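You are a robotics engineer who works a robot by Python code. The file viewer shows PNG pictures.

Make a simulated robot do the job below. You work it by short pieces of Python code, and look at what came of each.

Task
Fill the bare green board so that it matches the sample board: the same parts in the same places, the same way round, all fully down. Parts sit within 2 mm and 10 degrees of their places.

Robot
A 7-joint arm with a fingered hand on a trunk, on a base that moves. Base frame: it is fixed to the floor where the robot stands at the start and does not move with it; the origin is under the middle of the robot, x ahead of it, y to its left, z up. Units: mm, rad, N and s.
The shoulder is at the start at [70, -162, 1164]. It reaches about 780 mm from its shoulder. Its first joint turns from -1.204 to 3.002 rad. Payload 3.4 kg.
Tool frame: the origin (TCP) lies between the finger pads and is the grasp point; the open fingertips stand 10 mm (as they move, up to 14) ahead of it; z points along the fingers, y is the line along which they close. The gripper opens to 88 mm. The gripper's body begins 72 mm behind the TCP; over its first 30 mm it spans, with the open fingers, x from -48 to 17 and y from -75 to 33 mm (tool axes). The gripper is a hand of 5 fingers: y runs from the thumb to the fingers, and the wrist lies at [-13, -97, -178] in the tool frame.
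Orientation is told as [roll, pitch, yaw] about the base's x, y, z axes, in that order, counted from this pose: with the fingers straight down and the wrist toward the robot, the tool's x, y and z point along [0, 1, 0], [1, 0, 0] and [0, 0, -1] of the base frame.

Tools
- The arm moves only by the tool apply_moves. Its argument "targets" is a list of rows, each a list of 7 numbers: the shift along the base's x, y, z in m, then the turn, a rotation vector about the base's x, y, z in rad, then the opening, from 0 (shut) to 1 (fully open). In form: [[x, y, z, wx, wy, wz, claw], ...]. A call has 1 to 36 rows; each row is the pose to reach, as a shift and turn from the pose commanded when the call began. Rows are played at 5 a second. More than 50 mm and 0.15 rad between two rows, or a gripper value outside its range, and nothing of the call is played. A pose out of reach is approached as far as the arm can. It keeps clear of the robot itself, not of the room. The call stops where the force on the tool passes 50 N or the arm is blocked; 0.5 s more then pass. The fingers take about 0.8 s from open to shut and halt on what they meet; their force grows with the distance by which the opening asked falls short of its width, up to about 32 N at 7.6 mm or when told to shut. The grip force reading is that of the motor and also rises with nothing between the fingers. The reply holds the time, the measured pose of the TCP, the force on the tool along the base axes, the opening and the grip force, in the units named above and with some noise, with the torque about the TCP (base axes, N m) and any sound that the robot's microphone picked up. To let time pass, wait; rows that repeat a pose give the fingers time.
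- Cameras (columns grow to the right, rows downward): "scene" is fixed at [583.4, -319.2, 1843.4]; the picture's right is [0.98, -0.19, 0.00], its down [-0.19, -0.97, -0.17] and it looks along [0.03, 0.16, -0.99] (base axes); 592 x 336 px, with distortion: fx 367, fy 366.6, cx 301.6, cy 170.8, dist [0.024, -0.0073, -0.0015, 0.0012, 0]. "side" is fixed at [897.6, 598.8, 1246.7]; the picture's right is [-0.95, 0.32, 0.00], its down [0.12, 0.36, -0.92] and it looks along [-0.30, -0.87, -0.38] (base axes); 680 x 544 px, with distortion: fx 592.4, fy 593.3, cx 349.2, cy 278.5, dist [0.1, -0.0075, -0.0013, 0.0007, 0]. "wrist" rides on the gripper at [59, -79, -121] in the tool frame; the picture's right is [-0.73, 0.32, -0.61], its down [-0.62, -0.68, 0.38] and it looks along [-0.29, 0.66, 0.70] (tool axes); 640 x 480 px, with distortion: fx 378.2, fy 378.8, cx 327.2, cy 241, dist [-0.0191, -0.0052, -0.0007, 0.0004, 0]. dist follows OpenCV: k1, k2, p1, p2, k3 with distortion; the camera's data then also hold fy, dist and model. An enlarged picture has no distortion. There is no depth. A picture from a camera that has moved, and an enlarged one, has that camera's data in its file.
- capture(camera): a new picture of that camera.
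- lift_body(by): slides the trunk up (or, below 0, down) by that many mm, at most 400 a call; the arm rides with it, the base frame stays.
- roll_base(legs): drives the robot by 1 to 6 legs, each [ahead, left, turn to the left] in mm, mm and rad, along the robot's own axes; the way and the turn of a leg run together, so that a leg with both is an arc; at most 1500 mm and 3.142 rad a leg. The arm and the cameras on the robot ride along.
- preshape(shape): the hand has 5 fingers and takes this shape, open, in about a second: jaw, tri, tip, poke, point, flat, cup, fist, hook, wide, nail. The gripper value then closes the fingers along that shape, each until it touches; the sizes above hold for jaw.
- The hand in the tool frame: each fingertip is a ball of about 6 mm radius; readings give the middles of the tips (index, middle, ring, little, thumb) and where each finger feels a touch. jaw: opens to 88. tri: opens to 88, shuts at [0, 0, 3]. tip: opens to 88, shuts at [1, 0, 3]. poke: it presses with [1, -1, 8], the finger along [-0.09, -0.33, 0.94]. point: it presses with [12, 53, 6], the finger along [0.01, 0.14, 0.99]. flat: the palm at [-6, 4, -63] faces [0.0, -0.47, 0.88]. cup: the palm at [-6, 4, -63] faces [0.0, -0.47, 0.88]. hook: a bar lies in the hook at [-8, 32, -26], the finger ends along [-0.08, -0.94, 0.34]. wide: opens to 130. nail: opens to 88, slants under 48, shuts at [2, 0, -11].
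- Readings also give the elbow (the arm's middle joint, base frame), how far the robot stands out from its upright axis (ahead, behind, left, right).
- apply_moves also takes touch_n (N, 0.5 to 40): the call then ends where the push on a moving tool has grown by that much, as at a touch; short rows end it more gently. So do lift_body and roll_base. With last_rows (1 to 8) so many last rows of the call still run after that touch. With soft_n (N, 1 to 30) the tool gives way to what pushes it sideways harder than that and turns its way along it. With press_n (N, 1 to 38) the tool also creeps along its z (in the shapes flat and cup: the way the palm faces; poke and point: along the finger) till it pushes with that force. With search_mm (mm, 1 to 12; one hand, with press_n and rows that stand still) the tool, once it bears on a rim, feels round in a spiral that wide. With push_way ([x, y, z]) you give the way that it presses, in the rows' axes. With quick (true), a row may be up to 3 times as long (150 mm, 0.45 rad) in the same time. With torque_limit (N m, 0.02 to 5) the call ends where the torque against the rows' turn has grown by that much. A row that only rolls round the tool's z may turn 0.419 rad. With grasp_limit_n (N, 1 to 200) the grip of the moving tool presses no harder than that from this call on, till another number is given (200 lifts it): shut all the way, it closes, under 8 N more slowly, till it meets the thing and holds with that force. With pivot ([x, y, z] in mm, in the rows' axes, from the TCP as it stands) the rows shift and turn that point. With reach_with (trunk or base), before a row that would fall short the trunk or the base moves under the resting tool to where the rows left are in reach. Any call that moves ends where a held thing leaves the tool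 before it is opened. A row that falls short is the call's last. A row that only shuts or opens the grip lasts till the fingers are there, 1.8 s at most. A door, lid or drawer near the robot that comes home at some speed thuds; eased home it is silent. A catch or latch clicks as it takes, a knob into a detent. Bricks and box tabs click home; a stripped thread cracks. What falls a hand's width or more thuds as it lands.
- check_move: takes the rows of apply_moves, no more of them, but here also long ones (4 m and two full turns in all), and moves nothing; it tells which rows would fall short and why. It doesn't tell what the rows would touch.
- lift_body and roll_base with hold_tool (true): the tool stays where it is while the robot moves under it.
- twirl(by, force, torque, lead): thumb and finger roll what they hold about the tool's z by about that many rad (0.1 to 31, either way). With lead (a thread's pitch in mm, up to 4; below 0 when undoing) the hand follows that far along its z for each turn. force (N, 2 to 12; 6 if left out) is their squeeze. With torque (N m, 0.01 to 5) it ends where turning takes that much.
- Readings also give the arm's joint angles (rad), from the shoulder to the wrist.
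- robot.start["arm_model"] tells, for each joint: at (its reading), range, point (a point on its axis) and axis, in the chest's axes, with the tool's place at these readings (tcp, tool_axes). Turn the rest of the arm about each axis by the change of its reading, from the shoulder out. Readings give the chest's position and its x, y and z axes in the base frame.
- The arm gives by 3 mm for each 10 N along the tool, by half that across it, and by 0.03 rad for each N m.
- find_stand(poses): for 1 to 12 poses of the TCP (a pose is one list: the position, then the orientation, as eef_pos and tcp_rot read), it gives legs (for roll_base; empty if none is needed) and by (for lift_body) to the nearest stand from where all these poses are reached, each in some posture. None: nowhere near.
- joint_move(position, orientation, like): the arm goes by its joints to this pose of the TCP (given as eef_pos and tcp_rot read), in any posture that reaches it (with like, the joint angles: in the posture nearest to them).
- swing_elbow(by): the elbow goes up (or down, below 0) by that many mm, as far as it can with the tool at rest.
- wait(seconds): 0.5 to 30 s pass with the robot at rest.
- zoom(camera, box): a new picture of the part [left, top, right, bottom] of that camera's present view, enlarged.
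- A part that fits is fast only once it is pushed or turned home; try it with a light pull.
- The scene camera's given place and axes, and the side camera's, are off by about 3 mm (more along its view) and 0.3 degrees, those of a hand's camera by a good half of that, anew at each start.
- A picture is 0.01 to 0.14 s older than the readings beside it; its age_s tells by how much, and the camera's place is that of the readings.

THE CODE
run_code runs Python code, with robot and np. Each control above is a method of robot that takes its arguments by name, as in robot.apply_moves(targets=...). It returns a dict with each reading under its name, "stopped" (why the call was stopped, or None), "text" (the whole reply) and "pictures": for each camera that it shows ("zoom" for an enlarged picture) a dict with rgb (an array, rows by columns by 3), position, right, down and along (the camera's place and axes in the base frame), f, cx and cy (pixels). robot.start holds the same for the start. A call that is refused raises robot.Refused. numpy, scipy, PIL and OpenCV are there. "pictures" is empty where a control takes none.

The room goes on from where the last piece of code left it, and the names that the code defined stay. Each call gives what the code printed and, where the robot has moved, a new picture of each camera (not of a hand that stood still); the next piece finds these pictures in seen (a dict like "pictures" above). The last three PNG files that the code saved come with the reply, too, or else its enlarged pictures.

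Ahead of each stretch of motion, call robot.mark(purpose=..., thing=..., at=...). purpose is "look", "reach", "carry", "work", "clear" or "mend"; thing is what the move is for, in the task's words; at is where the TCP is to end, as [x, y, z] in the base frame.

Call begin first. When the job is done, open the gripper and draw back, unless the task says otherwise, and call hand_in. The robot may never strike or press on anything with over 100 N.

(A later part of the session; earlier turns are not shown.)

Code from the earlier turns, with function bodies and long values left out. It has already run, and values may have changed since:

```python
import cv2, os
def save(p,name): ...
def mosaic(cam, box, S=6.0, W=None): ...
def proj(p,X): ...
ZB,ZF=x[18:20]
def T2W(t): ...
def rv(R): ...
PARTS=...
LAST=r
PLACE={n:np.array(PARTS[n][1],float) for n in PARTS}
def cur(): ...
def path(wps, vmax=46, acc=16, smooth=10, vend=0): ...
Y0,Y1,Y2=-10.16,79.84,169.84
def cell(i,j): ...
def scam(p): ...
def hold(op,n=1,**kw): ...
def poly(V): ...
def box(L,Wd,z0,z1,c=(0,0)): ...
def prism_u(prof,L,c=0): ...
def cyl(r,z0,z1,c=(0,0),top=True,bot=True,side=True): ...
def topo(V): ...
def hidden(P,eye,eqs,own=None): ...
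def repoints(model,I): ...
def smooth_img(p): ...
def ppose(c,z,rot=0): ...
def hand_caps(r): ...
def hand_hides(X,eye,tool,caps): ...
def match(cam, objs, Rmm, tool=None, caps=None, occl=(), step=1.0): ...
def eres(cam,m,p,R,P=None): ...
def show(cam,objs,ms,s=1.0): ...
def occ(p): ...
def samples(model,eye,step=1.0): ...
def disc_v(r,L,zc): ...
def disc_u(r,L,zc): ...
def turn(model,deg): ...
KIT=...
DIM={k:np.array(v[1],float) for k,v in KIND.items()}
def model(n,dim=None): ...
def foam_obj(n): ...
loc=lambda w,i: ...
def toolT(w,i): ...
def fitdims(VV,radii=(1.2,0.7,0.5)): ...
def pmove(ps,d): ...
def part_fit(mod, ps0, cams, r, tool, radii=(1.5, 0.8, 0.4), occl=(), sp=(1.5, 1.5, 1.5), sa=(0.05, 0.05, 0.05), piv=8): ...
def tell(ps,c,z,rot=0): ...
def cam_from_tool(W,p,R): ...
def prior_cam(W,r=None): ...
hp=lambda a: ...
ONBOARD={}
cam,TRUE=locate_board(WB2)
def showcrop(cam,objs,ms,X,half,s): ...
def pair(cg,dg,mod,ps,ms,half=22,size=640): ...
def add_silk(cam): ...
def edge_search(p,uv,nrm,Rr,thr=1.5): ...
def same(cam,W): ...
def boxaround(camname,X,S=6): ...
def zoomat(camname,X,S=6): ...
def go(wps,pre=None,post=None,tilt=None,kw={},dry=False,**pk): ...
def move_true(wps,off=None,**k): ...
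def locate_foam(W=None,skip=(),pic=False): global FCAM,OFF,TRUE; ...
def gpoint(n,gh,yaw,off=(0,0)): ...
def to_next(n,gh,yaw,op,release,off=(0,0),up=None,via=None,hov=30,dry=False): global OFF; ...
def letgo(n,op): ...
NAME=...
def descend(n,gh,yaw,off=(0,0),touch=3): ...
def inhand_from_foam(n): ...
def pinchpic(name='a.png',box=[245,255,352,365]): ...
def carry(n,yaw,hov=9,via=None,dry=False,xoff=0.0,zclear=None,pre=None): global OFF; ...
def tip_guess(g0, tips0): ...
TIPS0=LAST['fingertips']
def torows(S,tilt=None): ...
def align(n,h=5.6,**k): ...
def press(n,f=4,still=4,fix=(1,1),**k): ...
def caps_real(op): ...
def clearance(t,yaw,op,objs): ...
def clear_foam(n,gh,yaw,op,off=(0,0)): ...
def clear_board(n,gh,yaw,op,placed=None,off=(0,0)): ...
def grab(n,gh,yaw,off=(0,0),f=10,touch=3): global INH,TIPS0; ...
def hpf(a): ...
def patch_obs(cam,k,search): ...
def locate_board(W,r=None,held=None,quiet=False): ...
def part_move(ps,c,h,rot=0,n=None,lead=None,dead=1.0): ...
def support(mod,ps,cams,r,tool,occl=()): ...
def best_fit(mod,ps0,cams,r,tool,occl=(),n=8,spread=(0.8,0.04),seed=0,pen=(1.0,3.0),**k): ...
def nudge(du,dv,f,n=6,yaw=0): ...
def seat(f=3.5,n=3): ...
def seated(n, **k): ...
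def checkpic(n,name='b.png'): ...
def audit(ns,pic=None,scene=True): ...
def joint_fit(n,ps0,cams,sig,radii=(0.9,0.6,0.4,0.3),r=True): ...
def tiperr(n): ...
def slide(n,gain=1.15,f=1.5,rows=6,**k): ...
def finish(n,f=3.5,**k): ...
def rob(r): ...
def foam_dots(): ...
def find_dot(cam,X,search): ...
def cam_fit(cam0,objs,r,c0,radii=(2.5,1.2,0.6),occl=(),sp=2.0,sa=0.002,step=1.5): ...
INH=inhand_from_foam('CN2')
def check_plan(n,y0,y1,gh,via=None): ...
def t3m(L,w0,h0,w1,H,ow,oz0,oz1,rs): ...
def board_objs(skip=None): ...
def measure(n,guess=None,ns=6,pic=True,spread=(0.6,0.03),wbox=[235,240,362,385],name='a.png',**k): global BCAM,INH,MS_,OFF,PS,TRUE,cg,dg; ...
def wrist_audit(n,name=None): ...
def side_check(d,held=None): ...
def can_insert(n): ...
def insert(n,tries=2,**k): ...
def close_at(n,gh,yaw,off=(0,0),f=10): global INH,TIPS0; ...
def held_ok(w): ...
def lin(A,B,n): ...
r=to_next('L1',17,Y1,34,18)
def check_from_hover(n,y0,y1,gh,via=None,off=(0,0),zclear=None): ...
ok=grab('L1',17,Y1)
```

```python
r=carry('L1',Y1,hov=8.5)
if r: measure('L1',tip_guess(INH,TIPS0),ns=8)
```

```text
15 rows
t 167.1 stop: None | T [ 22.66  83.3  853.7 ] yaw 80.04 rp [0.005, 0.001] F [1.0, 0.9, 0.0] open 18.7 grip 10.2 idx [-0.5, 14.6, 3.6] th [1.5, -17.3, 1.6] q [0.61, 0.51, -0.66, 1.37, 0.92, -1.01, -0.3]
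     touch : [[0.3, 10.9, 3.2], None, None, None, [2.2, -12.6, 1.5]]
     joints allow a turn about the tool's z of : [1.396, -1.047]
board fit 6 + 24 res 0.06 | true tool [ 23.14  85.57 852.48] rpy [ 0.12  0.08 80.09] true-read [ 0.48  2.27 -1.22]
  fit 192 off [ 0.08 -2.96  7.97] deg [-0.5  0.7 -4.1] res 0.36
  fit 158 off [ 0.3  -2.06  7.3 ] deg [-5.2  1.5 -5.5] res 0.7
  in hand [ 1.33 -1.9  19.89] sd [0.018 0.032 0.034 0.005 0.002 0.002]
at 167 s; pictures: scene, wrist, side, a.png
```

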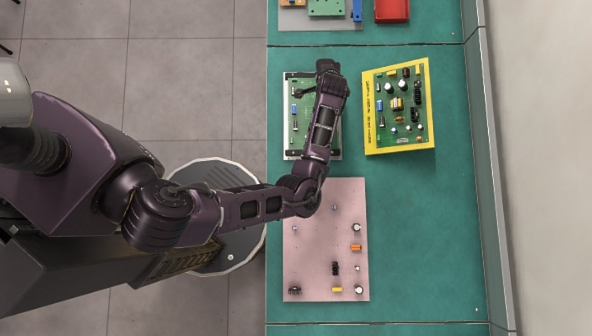

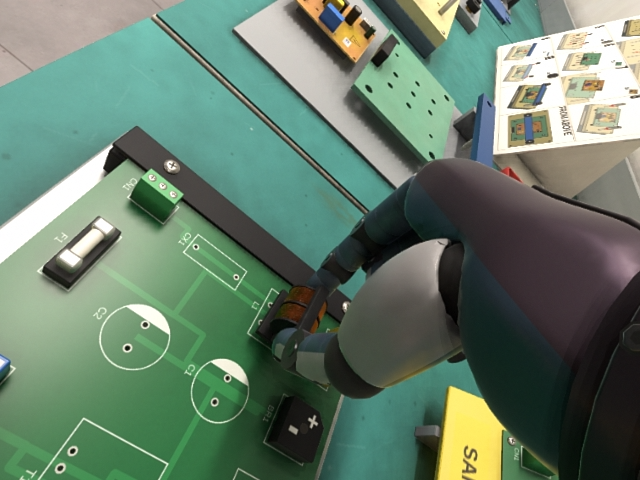

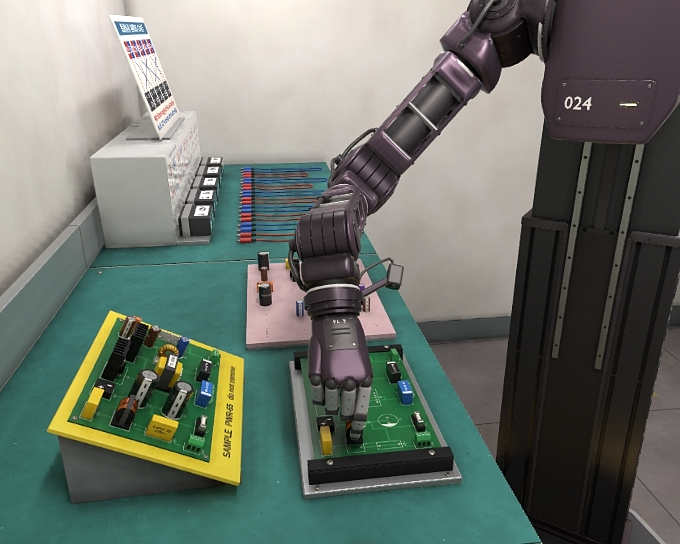

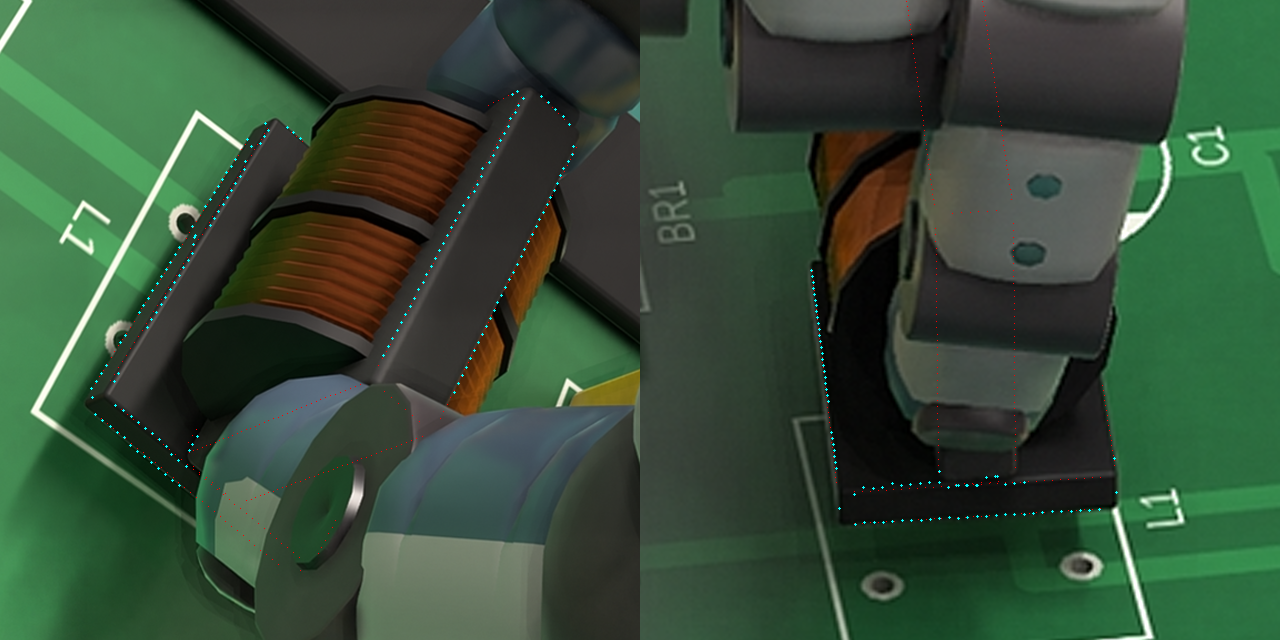

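```python
if can_insert('L1'): print(insert('L1'), tiperr('L1'))
```

```text
t 167.9 stop: None | T [ 22.96  87.32 851.6 ] yaw 83.82 rp [-0.004, 0.0] F [0.0, 0.3, -0.1] open 18.5 grip 10.2 idx [-0.5, 14.6, 3.6] th [0.5, -16.9, 2.2] q [0.64, 0.5, -0.68, 1.33, 0.97, -1.01, -0.39]
     touch : [[0.5, 10.7, 2.7], None, None, None, [0.1, -13.5, 2.1]]
     joints allow a turn about the tool's z of : [1.222, -0.873]
board fit 5 + 24 res 0.04 | true tool [ 22.96  88.76 850.43] rpy [-0.31  0.16 83.88] true-read [-0.    1.44 -1.17]
  fit 148 off [ 0.29 -0.67  5.84] deg [-4.3  2.2  1.1] res 0.67
  fit 144 off [ 0.28 -0.77  5.87] deg [-4.8  2.1  0.8] res 0.65
  in hand [ 1.28 -2.69 19.97] sd [0.026 0.036 0.035 0.006 0.002 0.004]
t 169.5 stop: None | T [ 22.6   87.05 849.2 ] yaw 83.82 rp [-0.004, -0.002] F [-0.6, -0.2, 3.5] open 18.6 grip 10.0 idx [-0.5, 14.6, 3.6] th [0.5, -16.9, 2.2] q [0.64, 0.5, -0.68, 1.31, 0.97, -1.0, -0.4]
     mean force : [0.08, -0.16, 0.65]
     touch : [[-0.4, 10.6, 2.9], None, None, None, [0.1, -13.6, 1.7]]
     joints allow a turn about the tool's z of : [1.222, -0.873]
board fit 5 + 20 res 0.07 | true tool [ 23.11  89.94 848.47] rpy [-0.32  0.03 83.85] true-read [ 0.51  2.89 -0.73]
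  fit 165 off [0.36 0.48 4.27] deg [-4.6  2.6  1.2] res 0.62
  fit 164 off [0.23 0.74 4.29] deg [-3.4  3.   2.1] res 0.48
  in hand [ 1.35 -2.77 19.57] sd [0.024 0.041 0.035 0.008 0.002 0.004]
t 171.1 stop: None | T [ 22.75  86.77 849.4 ] yaw 83.71 rp [-0.004, 0.0] F [-0.4, 0.2, 1.9] open 18.4 grip 9.8 idx [-0.5, 14.6, 3.6] th [0.5, -16.9, 2.2] q [0.64, 0.5, -0.68, 1.32, 0.97, -1.0, -0.4]
     mean force : [-0.09, -0.1, 1.59]
     touch : [[-0.5, 10.9, 2.6], None, None, None, [0.0, -12.7, 2.1]]
     joints allow a turn about the tool's z of : [1.222, -0.873]
board fit 5 + 22 res 0.06 | true tool [ 23.25  89.67 848.66] rpy [-0.28  0.11 83.85] true-read [ 0.5   2.89 -0.74]
  fit 168 off [0.44 0.42 4.29] deg [-3.7  3.   2. ] res 0.46
  fit 168 off [0.45 0.44 4.28] deg [-3.6  3.   2.1] res 0.45
  in hand [ 1.39 -2.52 19.74] sd [0.024 0.034 0.032 0.006 0.002 0.003]
not in yet [0.23 0.15] 4.29
False (array([0.228, 0.152]), np.float64(4.289743509767504), np.float64(2.049279299140592))
at 171 s; pictures: scene, wrist, side, a.png
```

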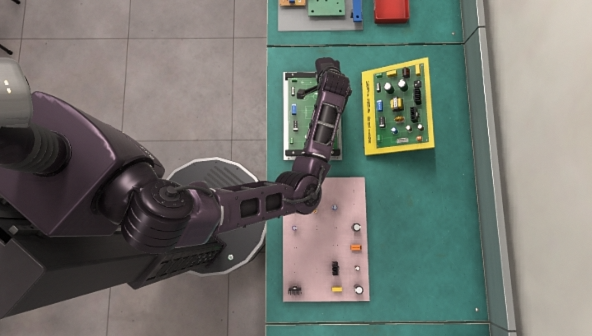

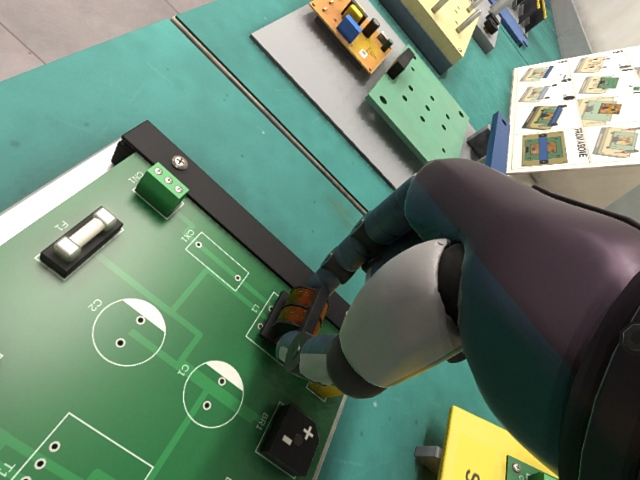

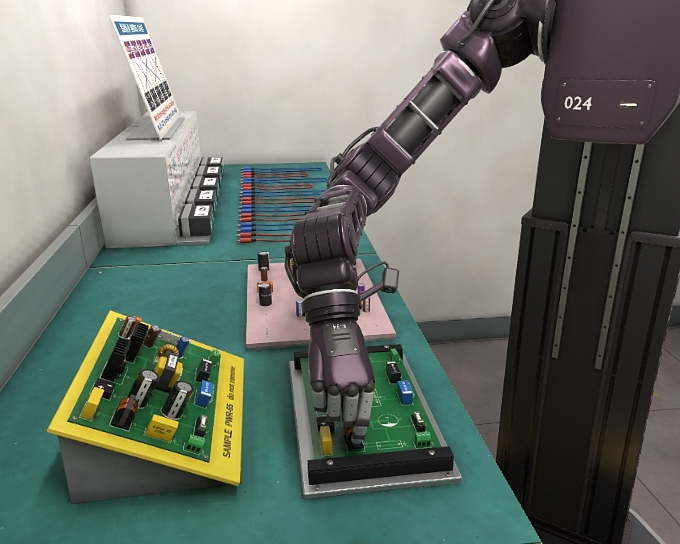

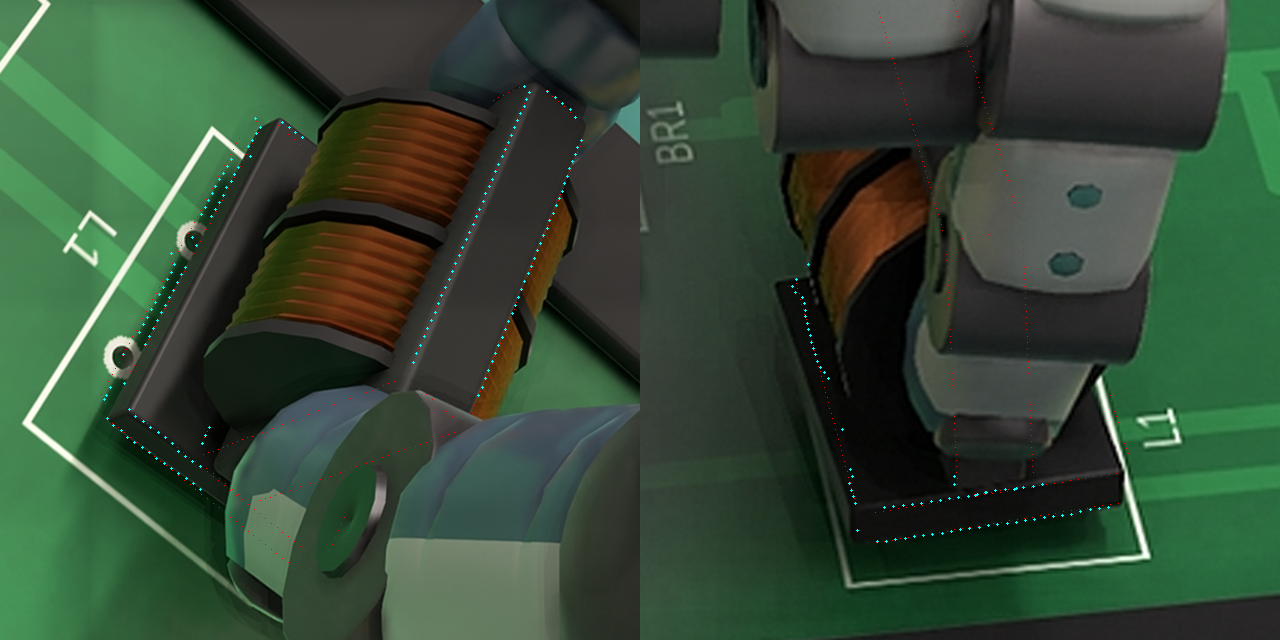

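```python
p0=ppose(PLACE['L1']+[1.0,0.5],ZB+4.3,4)
g0=(TRUE[1].T@(p0[0]-TRUE[0]),TRUE[1].T@p0[1])
measure('L1',g0,ns=20,spread=(0.8,0.04),pen=(2,6)); print(tiperr('L1'))
```

```text
board fit 5 + 23 res 0.06 | true tool [ 23.25  89.66 848.66] rpy [-0.28  0.12 83.84] true-read [ 0.5   2.89 -0.74]
  fit 176 off [1.56 1.03 4.12] deg [-0.9  1.5  3.6] res 0.52
  fit 175 off [1.63 1.17 4.14] deg [-0.4 -0.1  3.7] res 0.37
  in hand [ 0.23 -1.99 19.92] sd [0.024 0.029 0.033 0.004 0.002 0.003]
(array([1.455, 0.96 ]), np.float64(4.124525638512523), np.float64(3.566143988946409))
at 171 s; pictures: a.png
```

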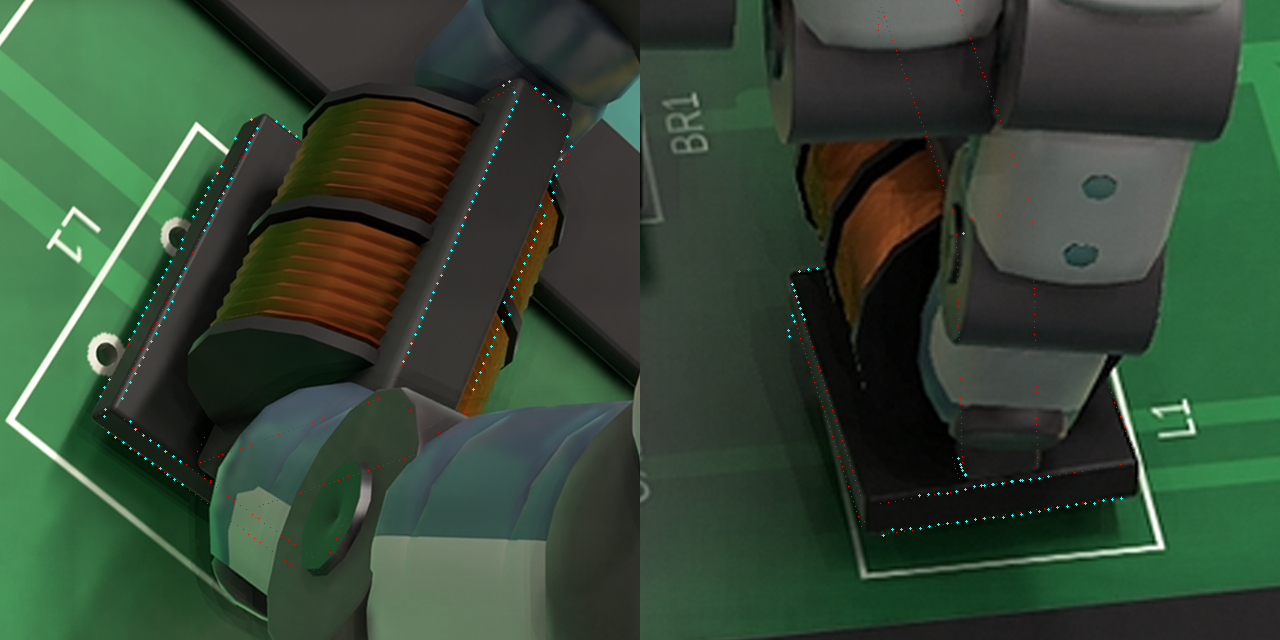

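```python
p0=ppose(PLACE['L1']+[1.8,1.2],ZB+4.3,5)
g0=(TRUE[1].T@(p0[0]-TRUE[0]),TRUE[1].T@p0[1])
measure('L1',g0,ns=24,spread=(0.4,0.02),pen=(2,6)); print(tiperr('L1'))
```

```text
board fit 5 + 23 res 0.04 | true tool [ 23.25  89.67 848.66] rpy [-0.29  0.13 83.84] true-read [ 0.5   2.89 -0.74]
  fit 178 off [1.56 1.05 4.13] deg [-0.8  1.5  3.5] res 0.5
  fit 178 off [1.55 1.07 4.15] deg [-0.9  1.4  3.5] res 0.51
  in hand [ 0.23 -1.97 19.91] sd [0.022 0.029 0.033 0.005 0.002 0.003]
(array([1.45 , 0.987]), np.float64(4.130890794270499), np.float64(3.4985154746131015))
at 171 s; pictures: a.png
```

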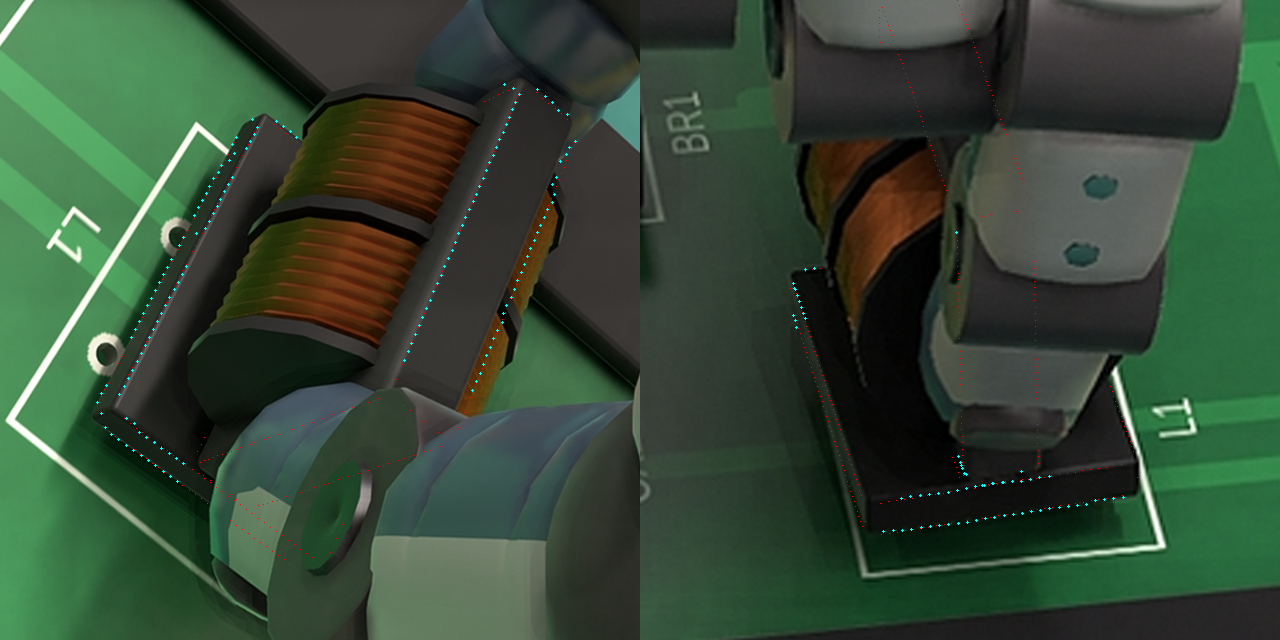

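```python
robot.mark(purpose='carry',thing=NAME['L1'],at=(np.array(LAST['eef_pos'])+[-1.6,-0.8,-4.2]).round(1).tolist())
nudge(-1.7,-1.2,1.5,6,yaw=-3.6)
measure('L1',ns=14,spread=(0.7,0.03),pen=(1.5,5)); print(tiperr('L1'))
```

```text
t 172.8 stop: None | T [ 20.81  86.83 846.5 ] yaw 80.56 rp [-0.001, -0.001] F [-0.3, -1.0, 0.7] open 18.4 grip 10.6 idx [-0.5, 14.6, 3.6] th [-1.6, -17.5, 1.6] q [0.61, 0.5, -0.67, 1.34, 0.92, -0.99, -0.32]
     mean force : [0.22, 0.05, 0.05]
     touch : [[0.5, 10.4, 3.8], None, None, None, [-0.1, -12.8, 2.1]]
     joints allow a turn about the tool's z of : [1.396, -1.047]
board fit 5 + 21 res 0.07 | true tool [ 20.94  88.59 845.38] rpy [-0.07  0.05 80.63] true-read [ 0.14  1.76 -1.12]
  fit 204 off [-0.18 -0.1   0.94] deg [-0.5 -1.7  1.1] res 0.54
  fit 201 off [-0.17 -0.1   0.95] deg [-0.5 -1.8  1.1] res 0.55
  in hand [-0.52 -2.08 19.82] sd [0.018 0.024 0.028 0.004 0.002 0.002]
(array([-0.057, -0.131]), np.float64(0.9358214097248947), np.float64(1.0829240534947897))
at 173 s; pictures: scene, wrist, side, a.png
```

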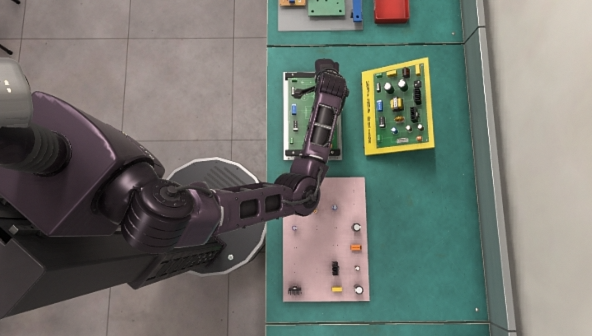

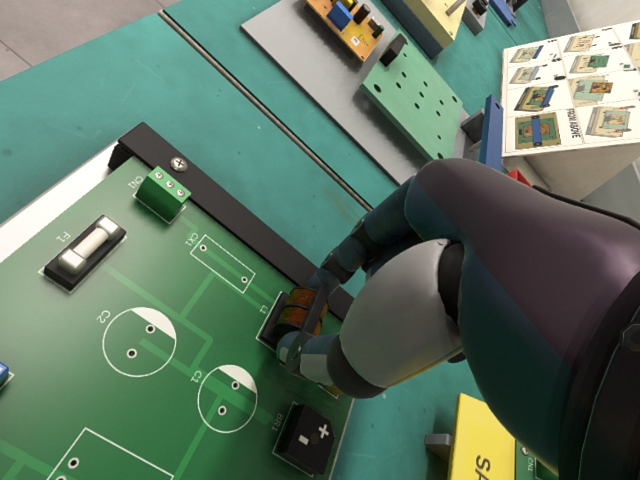

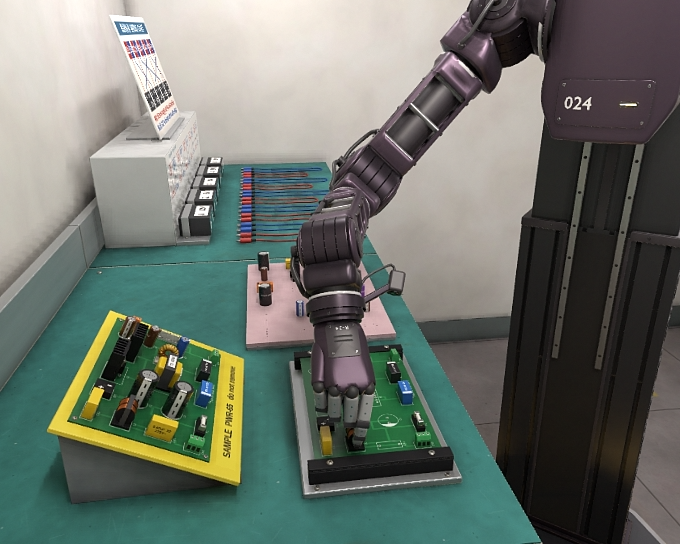

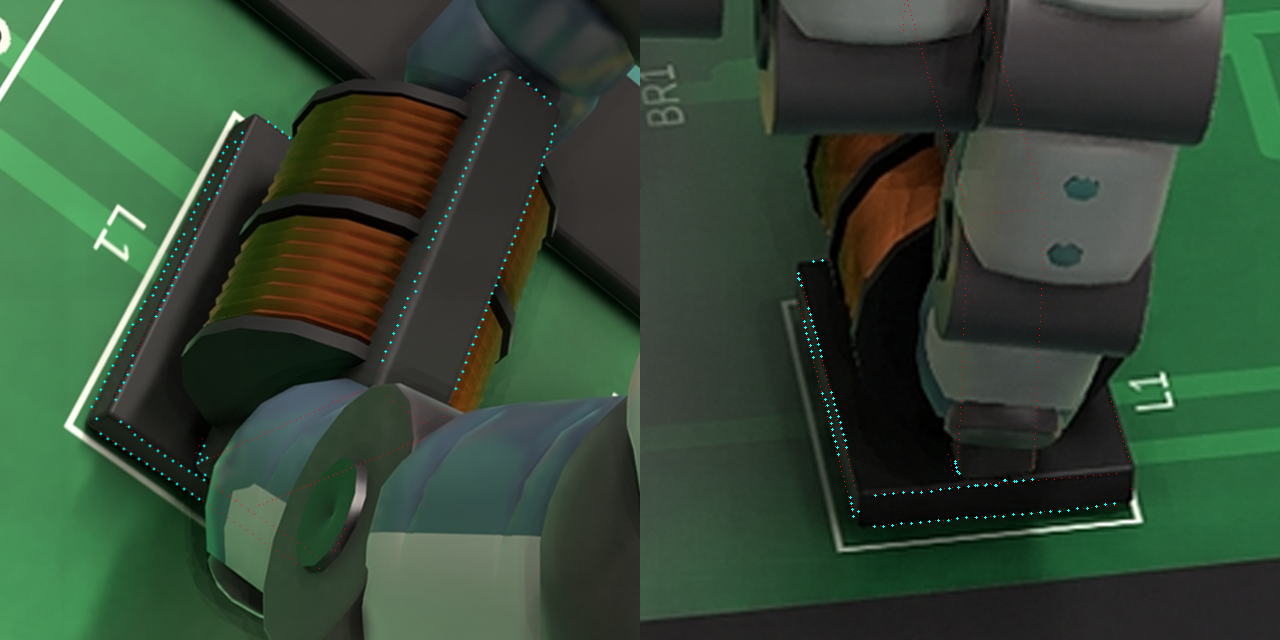

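```python
seat(3.5,3); measure('L1',ns=8,pen=(0.8,2.5)); print(tiperr('L1'))
placed=list(ONBOARD)+['L1']
for n in ['C7','C8','C9']:
    print(n)
    for y in [-55,-40,-25,-10,5,20,35,50,65,80,95,110,125]:
        others=[k for k in ['C7','C8','C9'] if k!=n]
        print('  ',y,'foam',clear_foam(n,20,y-PARTS[n][2],24)[:1],'board',clear_board(n,20,y,21,placed=placed)[:1],clear_board(n,20,y,21,placed=placed+others)[:2])
```

```text
t 173.7 stop: None | T [ 21.1   86.89 844.5 ] yaw 80.56 rp [-0.001, -0.003] F [0.6, 0.5, 3.3] open 18.4 grip 9.8 idx [-0.5, 14.6, 3.6] th [0.4, -16.7, 1.8] q [0.61, 0.5, -0.67, 1.34, 0.92, -0.99, -0.32]
     mean force : [0.49, -0.04, 2.08]
     touch : [[0.4, 10.3, 3.2], None, None, None, [-0.2, -13.3, 1.7]]
     joints allow a turn about the tool's z of : [1.571, -1.047]
board fit 5 + 21 res 0.06 | true tool [ 21.4   88.59 844.3 ] rpy [-0.07 -0.05 80.64] true-read [ 0.3  1.7 -0.2]
  fit 173 off [-0.11  0.24  0.26] deg [-0.3 -0.4  1. ] res 0.51
  fit 172 off [-0.1   0.09  0.48] deg [ 0.2 -0.6  1.1] res 0.29
  in hand [-0.14 -1.77 19.41] sd [0.021 0.033 0.044 0.004 0.002 0.003]
(array([-0.087,  0.222]), np.float64(0.2598390459302209), np.float64(1.0173172017522474))
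C7
   -55 foam [(22.7, 'L2')] board [(10.6, 'CN2')] [(6.3, 'C8'), (10.6, 'CN2')]
   -40 foam [(18.2, 'L2')] board [(14.5, 'CN2')] [(1.0, 'C8'), (14.5, 'CN2')]
   -25 foam [(16.2, 'L2')] board [(18.2, 'CN2')] [(-3.1, 'C8'), (18.2, 'CN2')]
   -10 foam [(16.0, 'L2')] board [(16.3, 'CN2')] [(-4.1, 'C8'), (16.3, 'CN2')]
   5 foam [(17.7, 'L2')] board [(12.0, 'CN2')] [(-1.2, 'C8'), (12.0, 'CN2')]
   20 foam [(21.5, 'L2')] board [(7.8, 'CN2')] [(3.8, 'C8'), (7.8, 'CN2')]
   35 foam [(23.2, 'T1')] board [(4.3, 'CN2')] [(4.3, 'CN2'), (9.1, 'C8')]
   50 foam [(20.1, 'CP')] board [(2.0, 'CN2')] [(2.0, 'CN2'), (13.8, 'C8')]
   65 foam [(15.8, 'CP')] board [(0.8, 'CN2')] [(0.8, 'CN2'), (18.1, 'C8')]
   80 foam [(14.2, 'CP')] board [(0.5, 'CN2')] [(0.5, 'CN2'), (18.5, 'rail-')]
   95 foam [(15.9, 'CP')] board [(2.4, 'CN2')] [(2.4, 'CN2'), (16.1, 'C8')]
   110 foam [(20.2, 'CP')] board [(6.0, 'CN2')] [(6.0, 'CN2'), (11.3, 'C8')]
   125 foam [(24.2, 'L2')] board [(10.1, 'CN2')] [(5.6, 'C8'), (10.1, 'CN2')]
C8
   -55 foam [(18.4, 'C1')] board [(8.4, 'CN2')] [(5.6, 'C7'), (8.4, 'CN2')]
   -40 foam [(11.5, 'C1')] board [(11.1, 'CN2')] [(0.1, 'C7'), (7.9, 'C9')]
   -25 foam [(7.1, 'C1')] board [(14.5, 'CN2')] [(-3.4, 'C7'), (3.5, 'C9')]
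   -10 foam [(6.9, 'C1')] board [(17.7, 'CN3')] [(-3.4, 'C7'), (2.0, 'C9')]
   5 foam [(10.7, 'C1')] board [(13.6, 'CN3')] [(0.3, 'C7'), (3.5, 'C9')]
   20 foam [(15.4, 'C1')] board [(9.8, 'CN3')] [(5.4, 'C7'), (8.0, 'C9')]
   35 foam [(15.5, 'C1')] board [(6.8, 'CN3')] [(6.8, 'CN3'), (10.0, 'C7')]
   50 foam [(16.8, 'C1')] board [(4.7, 'CN3')] [(4.7, 'CN3'), (14.2, 'C7')]
   65 foam [(17.6, 'D5')] board [(4.5, 'CN3')] [(4.5, 'CN3'), (17.8, 'CN2')]
   80 foam [(16.7, 'D5')] board [(6.7, 'CN3')] [(6.7, 'CN3'), (13.5, 'CN2')]
   95 foam [(17.7, 'D5')] board [(9.8, 'CN2')] [(9.8, 'CN2'), (10.2, 'CN3')]
   110 foam [(20.5, 'D5')] board [(7.3, 'CN2')] [(7.3, 'CN2'), (11.4, 'C7')]
   125 foam [(20.5, 'C1')] board [(7.3, 'CN2')] [(6.3, 'C7'), (7.3, 'CN2')]
C9
   -55 foam [(25.3, 'L2')] board [(8.3, 'CN3')] [(8.3, 'CN3'), (8.6, 'K2')]
   -40 foam [(25.9, 'L2')] board [(7.1, 'K2')] [(6.3, 'C8'), (7.1, 'K2')]
   -25 foam [(28.0, 'L2')] board [(8.5, 'K2')] [(2.2, 'C8'), (8.5, 'K2')]
   -10 foam [(31.8, 'L2')] board [(11.9, 'K2')] [(1.5, 'C8'), (11.9, 'K2')]
   5 foam [(30.7, 'T1')] board [(15.4, 'CN4')] [(4.5, 'C8'), (15.4, 'CN4')]
   20 foam [(26.2, 'T1')] board [(17.0, 'CN4')] [(9.9, 'C8'), (17.0, 'CN4')]
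   35 foam [(24.2, 'L2')] board [(15.0, 'CN3')] [(15.0, 'CN3'), (15.7, 'C8')]
   50 foam [(19.4, 'L2')] board [(11.0, 'CN3')] [(11.0, 'CN3'), (20.1, 'C8')]
   65 foam [(16.8, 'L2')] board [(7.2, 'CN3')] [(7.2, 'CN3'), (20.6, 'rail-')]
   80 foam [(15.9, 'L2')] board [(4.4, 'CN3')] [(4.4, 'CN3'), (20.1, 'rail-')]
   95 foam [(16.8, 'L2')] board [(3.6, 'CN3')] [(3.6, 'CN3'), (16.3, 'K2')]
   110 foam [(19.5, 'L2')] board [(4.8, 'CN3')] [(4.8, 'CN3'), (11.8, 'K2')]
   125 foam [(24.4, 'L2')] board [(6.9, 'CN3')] [(6.9, 'CN3'), (8.6, 'K2')]
at 174 s; pictures: scene, wrist, side, a.png
```

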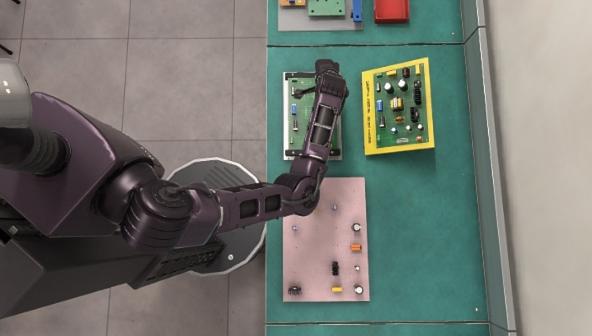

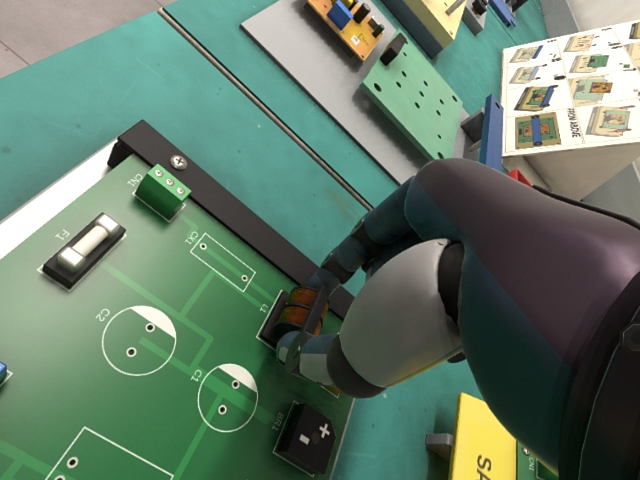

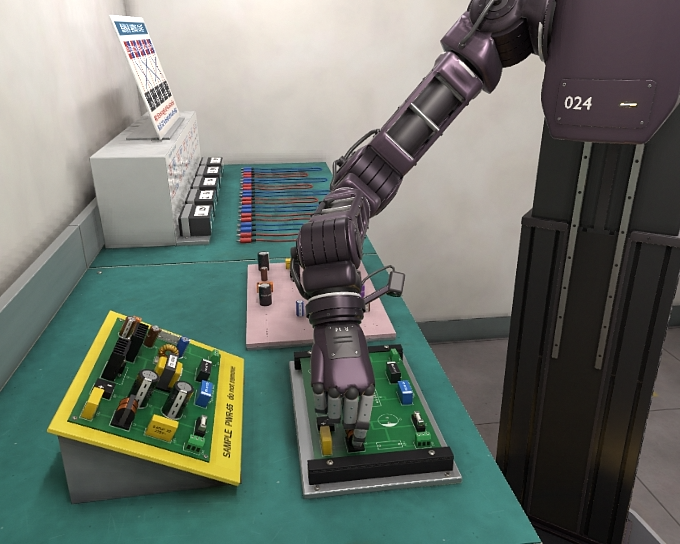

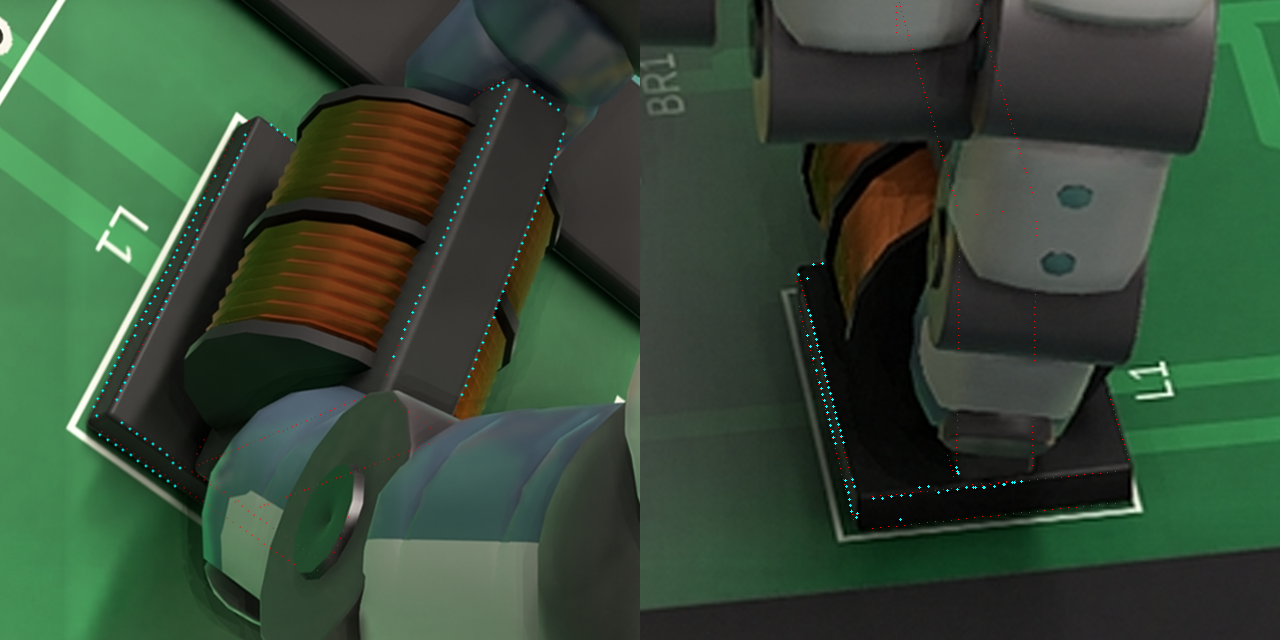

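```python
for n,y0,y1,gh in [('C7',5,5,20),('C7',15,15,20),('C7',25,25,20),('C9',-50,40,20),('C9',-30,60,20),('C8',-50,40,20),('C8',Y0,Y1,20)]:
    print(n,y0,y1,check_plan(n,y0,y1,gh))
```

```text
C7 5 5 row 5, 6, 7, 8, 9 (row 5: joint 4 at its end (1 is at the shoulder); short by 21.0 mm and 0.0 rad; another posture of the arm reaches the last pose; with reach_with the robot looks for a place from which the rows are in reach)
C7 15 15 row 5, 6 (row 5: joint 4 at its end (1 is at the shoulder); short by 14.0 mm and 0.0 rad; another posture of the arm reaches the last pose; with reach_with the robot looks for a place from which the rows are in reach)
C7 25 25 row 5 (row 5: joint 4 at its end (1 is at the shoulder); short by 6.0 mm and 0.0 rad; another posture of the arm reaches the last pose; with reach_with the robot looks for a place from which the rows are in reach)
C9 -50 40 row 3, 5, 6 (row 3: joint 3, 6 at its end (1 is at the shoulder); short by 22.0 mm and 0.14 rad; another posture of the arm reaches the last pose; with reach_with the robot looks for a place from which the rows are in reach)
C9 -30 60 every row is in reach
fingertips at the last pose, as now be
C8 -50 40 every row is in reach
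fingertips at the last pose, as now be
C8 -10.16 79.84 every row is in reach
fingertips at the last pose, as now be
at 174 s; pictures: scene, wrist, side
```

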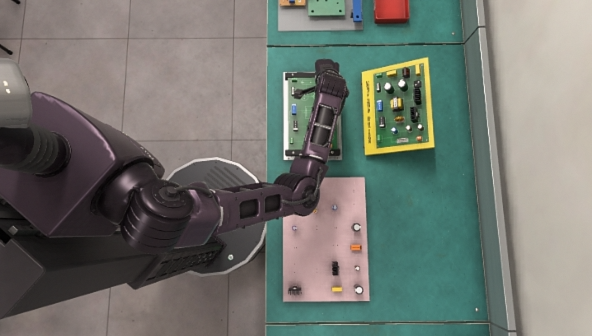

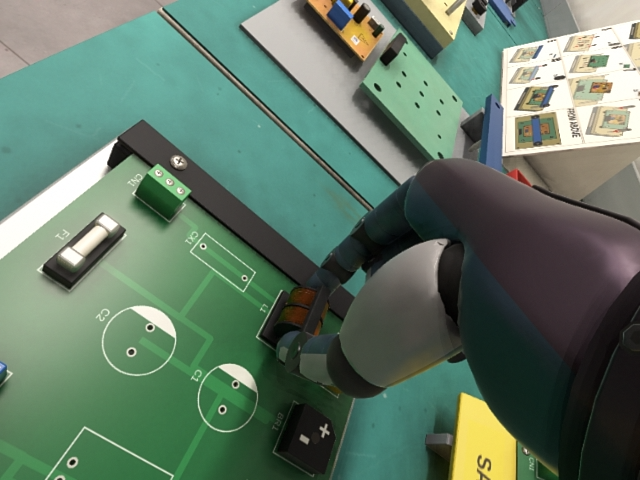

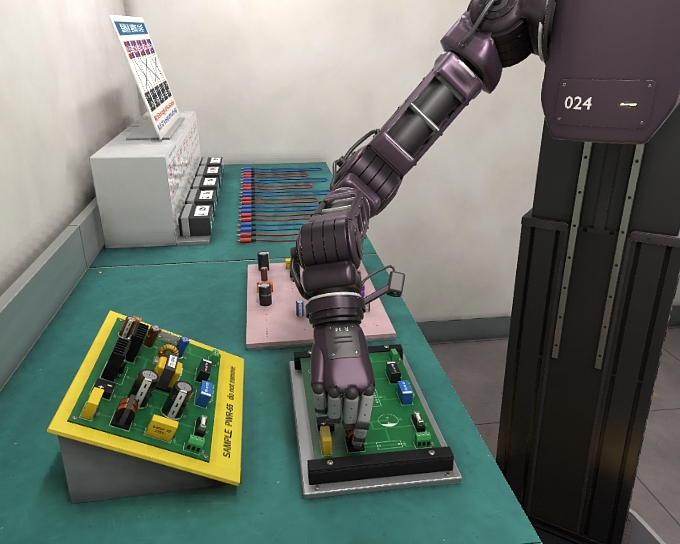

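```python
print(check_plan('C7',35,35,20), check_plan('C7',110,110,20))
if 'every row' in check_plan('C7',35,35,20):
    letgo('L1',31)
    r=to_next('C7',20,35,24,31)
    if r: print(check_from_hover('C7',35,35,20))
```

```text
every row is in reach
fingertips at the last pose, as now be every row is in reach
fingertips at the last pose, as now be
t 175.1 stop: None | T [ 21.5   86.96 843.3 ] yaw 80.56 rp [0.001, -0.001] F [0.8, 0.0, 1.1] open 30.9 grip 0.1 idx [-0.1, 20.9, 3.9] th [-0.2, -22.6, 2.0] q [0.61, 0.5, -0.67, 1.33, 0.92, -0.98, -0.32]
     mean force : [0.04, -0.11, 1.24]
     joints allow a turn about the tool's z of : [1.571, -1.047]
13 rows
t 178.2 stop: None | T [ -57.4  -279.51  866.  ] yaw 35.01 rp [-0.003, 0.0] F [-0.1, 0.4, 0.1] open 23.8 grip 0.0 idx [-0.3, 18.4, 2.9] th [-0.3, -19.9, 3.0] q [-1.09, 0.82, 0.3, 2.42, 0.21, -0.79, 0.76]
     joints allow a turn about the tool's z of : [0.698, -2.618]
foam fit [ 0.68 -0.78  0.76 -0.55  0.79  2.53] res 0.12 (498, 5) | true tool [ -55.42 -277.99  865.48] rpy [-0.17  0.05 35.15] true-read [ 1.98  1.52 -0.52]
(13, 'every row is in reach\nfingerti')
at 178 s; pictures: scene, wrist, side, f.png
```

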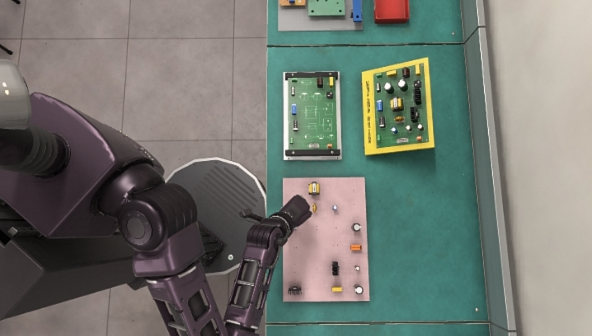

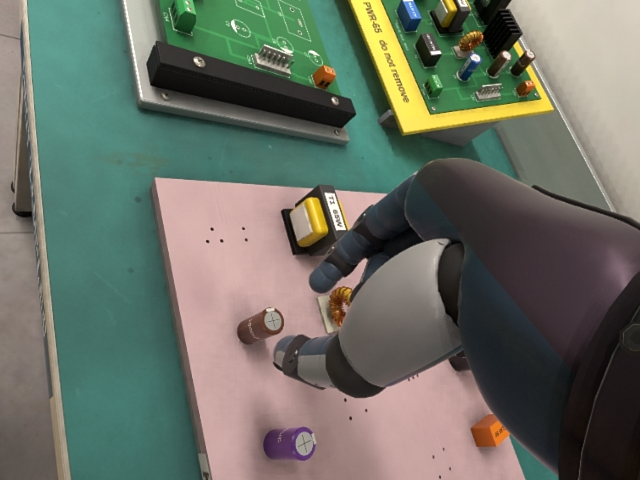

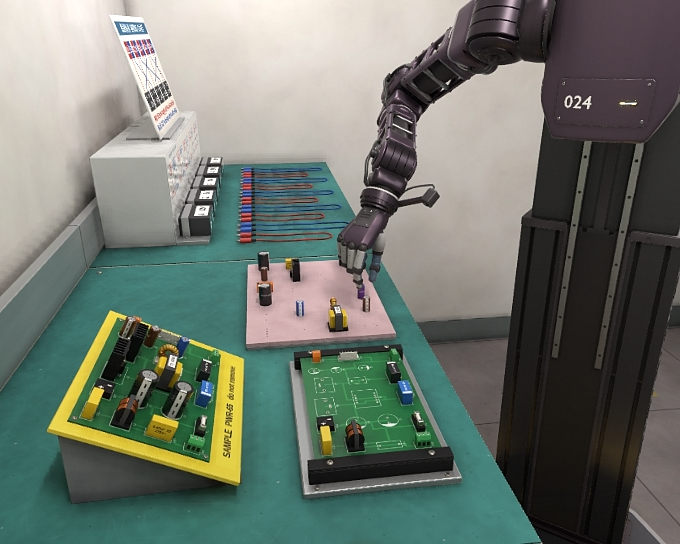

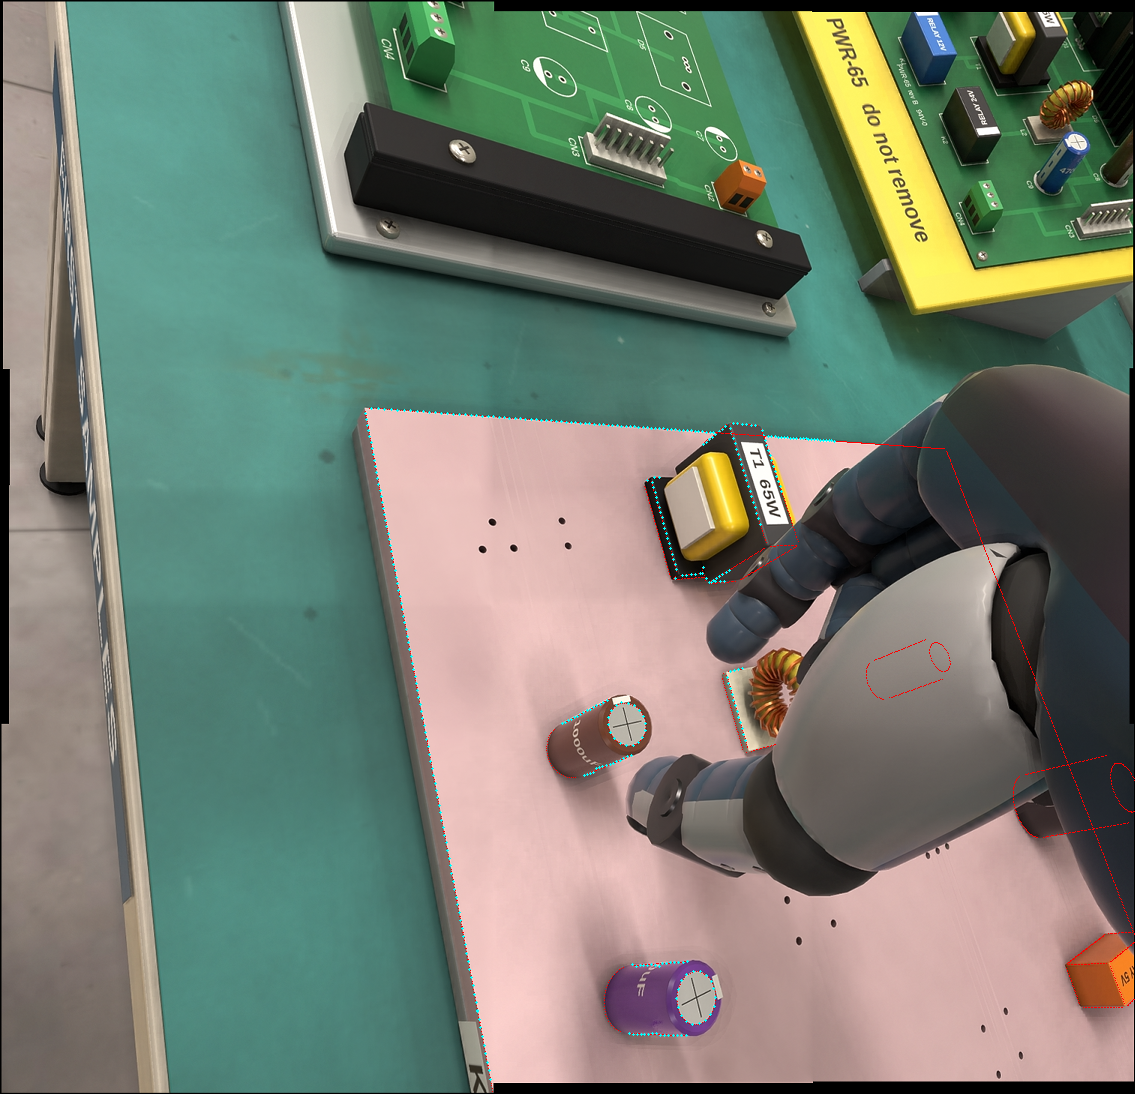

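```python
def cap_top(cam,ps,n,S=24,half=None):
    r_,H,rt=DIM[KIT[n][0]]; half=half or r_+1.5; g=np.arange(-half,half,1/S); U,V=np.meshgrid(g,-g)
    X=ps[0]+np.stack([U,V,np.full_like(U,H)],-1)@ps[1].T; uv=proj(cam,X).astype(np.float32)
    return cv2.remap(cam['rgb'],uv[...,0],uv[...,1],cv2.INTER_CUBIC),g
def cross_angle(cam,ps,n,S=24):
    # turn of the cross on the top against the axes of ps, and the cross's middle
    from scipy.ndimage import map_coordinates,gaussian_filter
    im,g=cap_top(cam,ps,n,S); G=im.astype(float).mean(2); G=gaussian_filter(G,1.5)-gaussian_filter(G,12); rt=DIM[KIT[n][0]][2]; best=None
    rr=np.r_[np.linspace(-0.72,-0.12,16),np.linspace(0.12,0.72,16)]*rt
    def sc(a,cx,cy):
        v=0
        for b in(a,a+np.pi/2):
            x=cx+rr*np.cos(b); y=cy+rr*np.sin(b); v+=map_coordinates(G,[(-y-g[0])*S,(x-g[0])*S],order=1).mean()
        return v
    cand=[(sc(np.radians(a),cx,cy),a,cx,cy) for a in np.arange(-45,45,3.) for cx in np.arange(-1.0,1.01,0.125) for cy in np.arange(-1.0,1.01,0.125)]
    s,a,cx,cy=min(cand)
    from scipy.optimize import minimize
    o=minimize(lambda x:sc(np.radians(x[0]*10),x[1],x[2]),[a/10,cx,cy],method='Nelder-Mead',options=dict(initial_simplex=np.array([a/10,cx,cy])+np.vstack([np.zeros(3),np.eye(3)*0.08])))
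    return o.x[0]*10,o.x[1:],o.fun,im
uv=proj(dict(FCAM,f=378.2,cx=327.2,cy=241),T2W([*cell(0,1),ZF+15])); c_=same(FCAM,mosaic('wrist',[uv[0]-50,uv[1]-38,uv[0]+50,uv[1]+38],S=6))
a,c,s,im=cross_angle(c_,foam_obj('C7')[1],'C7'); print(a,c,s)
Z=mosaic('wrist',[440,20,570,120],S=6)
save(im,'a.png'); save(Z['rgb'],'b.png'); save(c_['rgb'],'f.png')
```

```text
3.829329778517966e-06 [ 0.016 -0.016] -187.79081421096424
at 178 s; pictures: a.png, b.png, f.png
```

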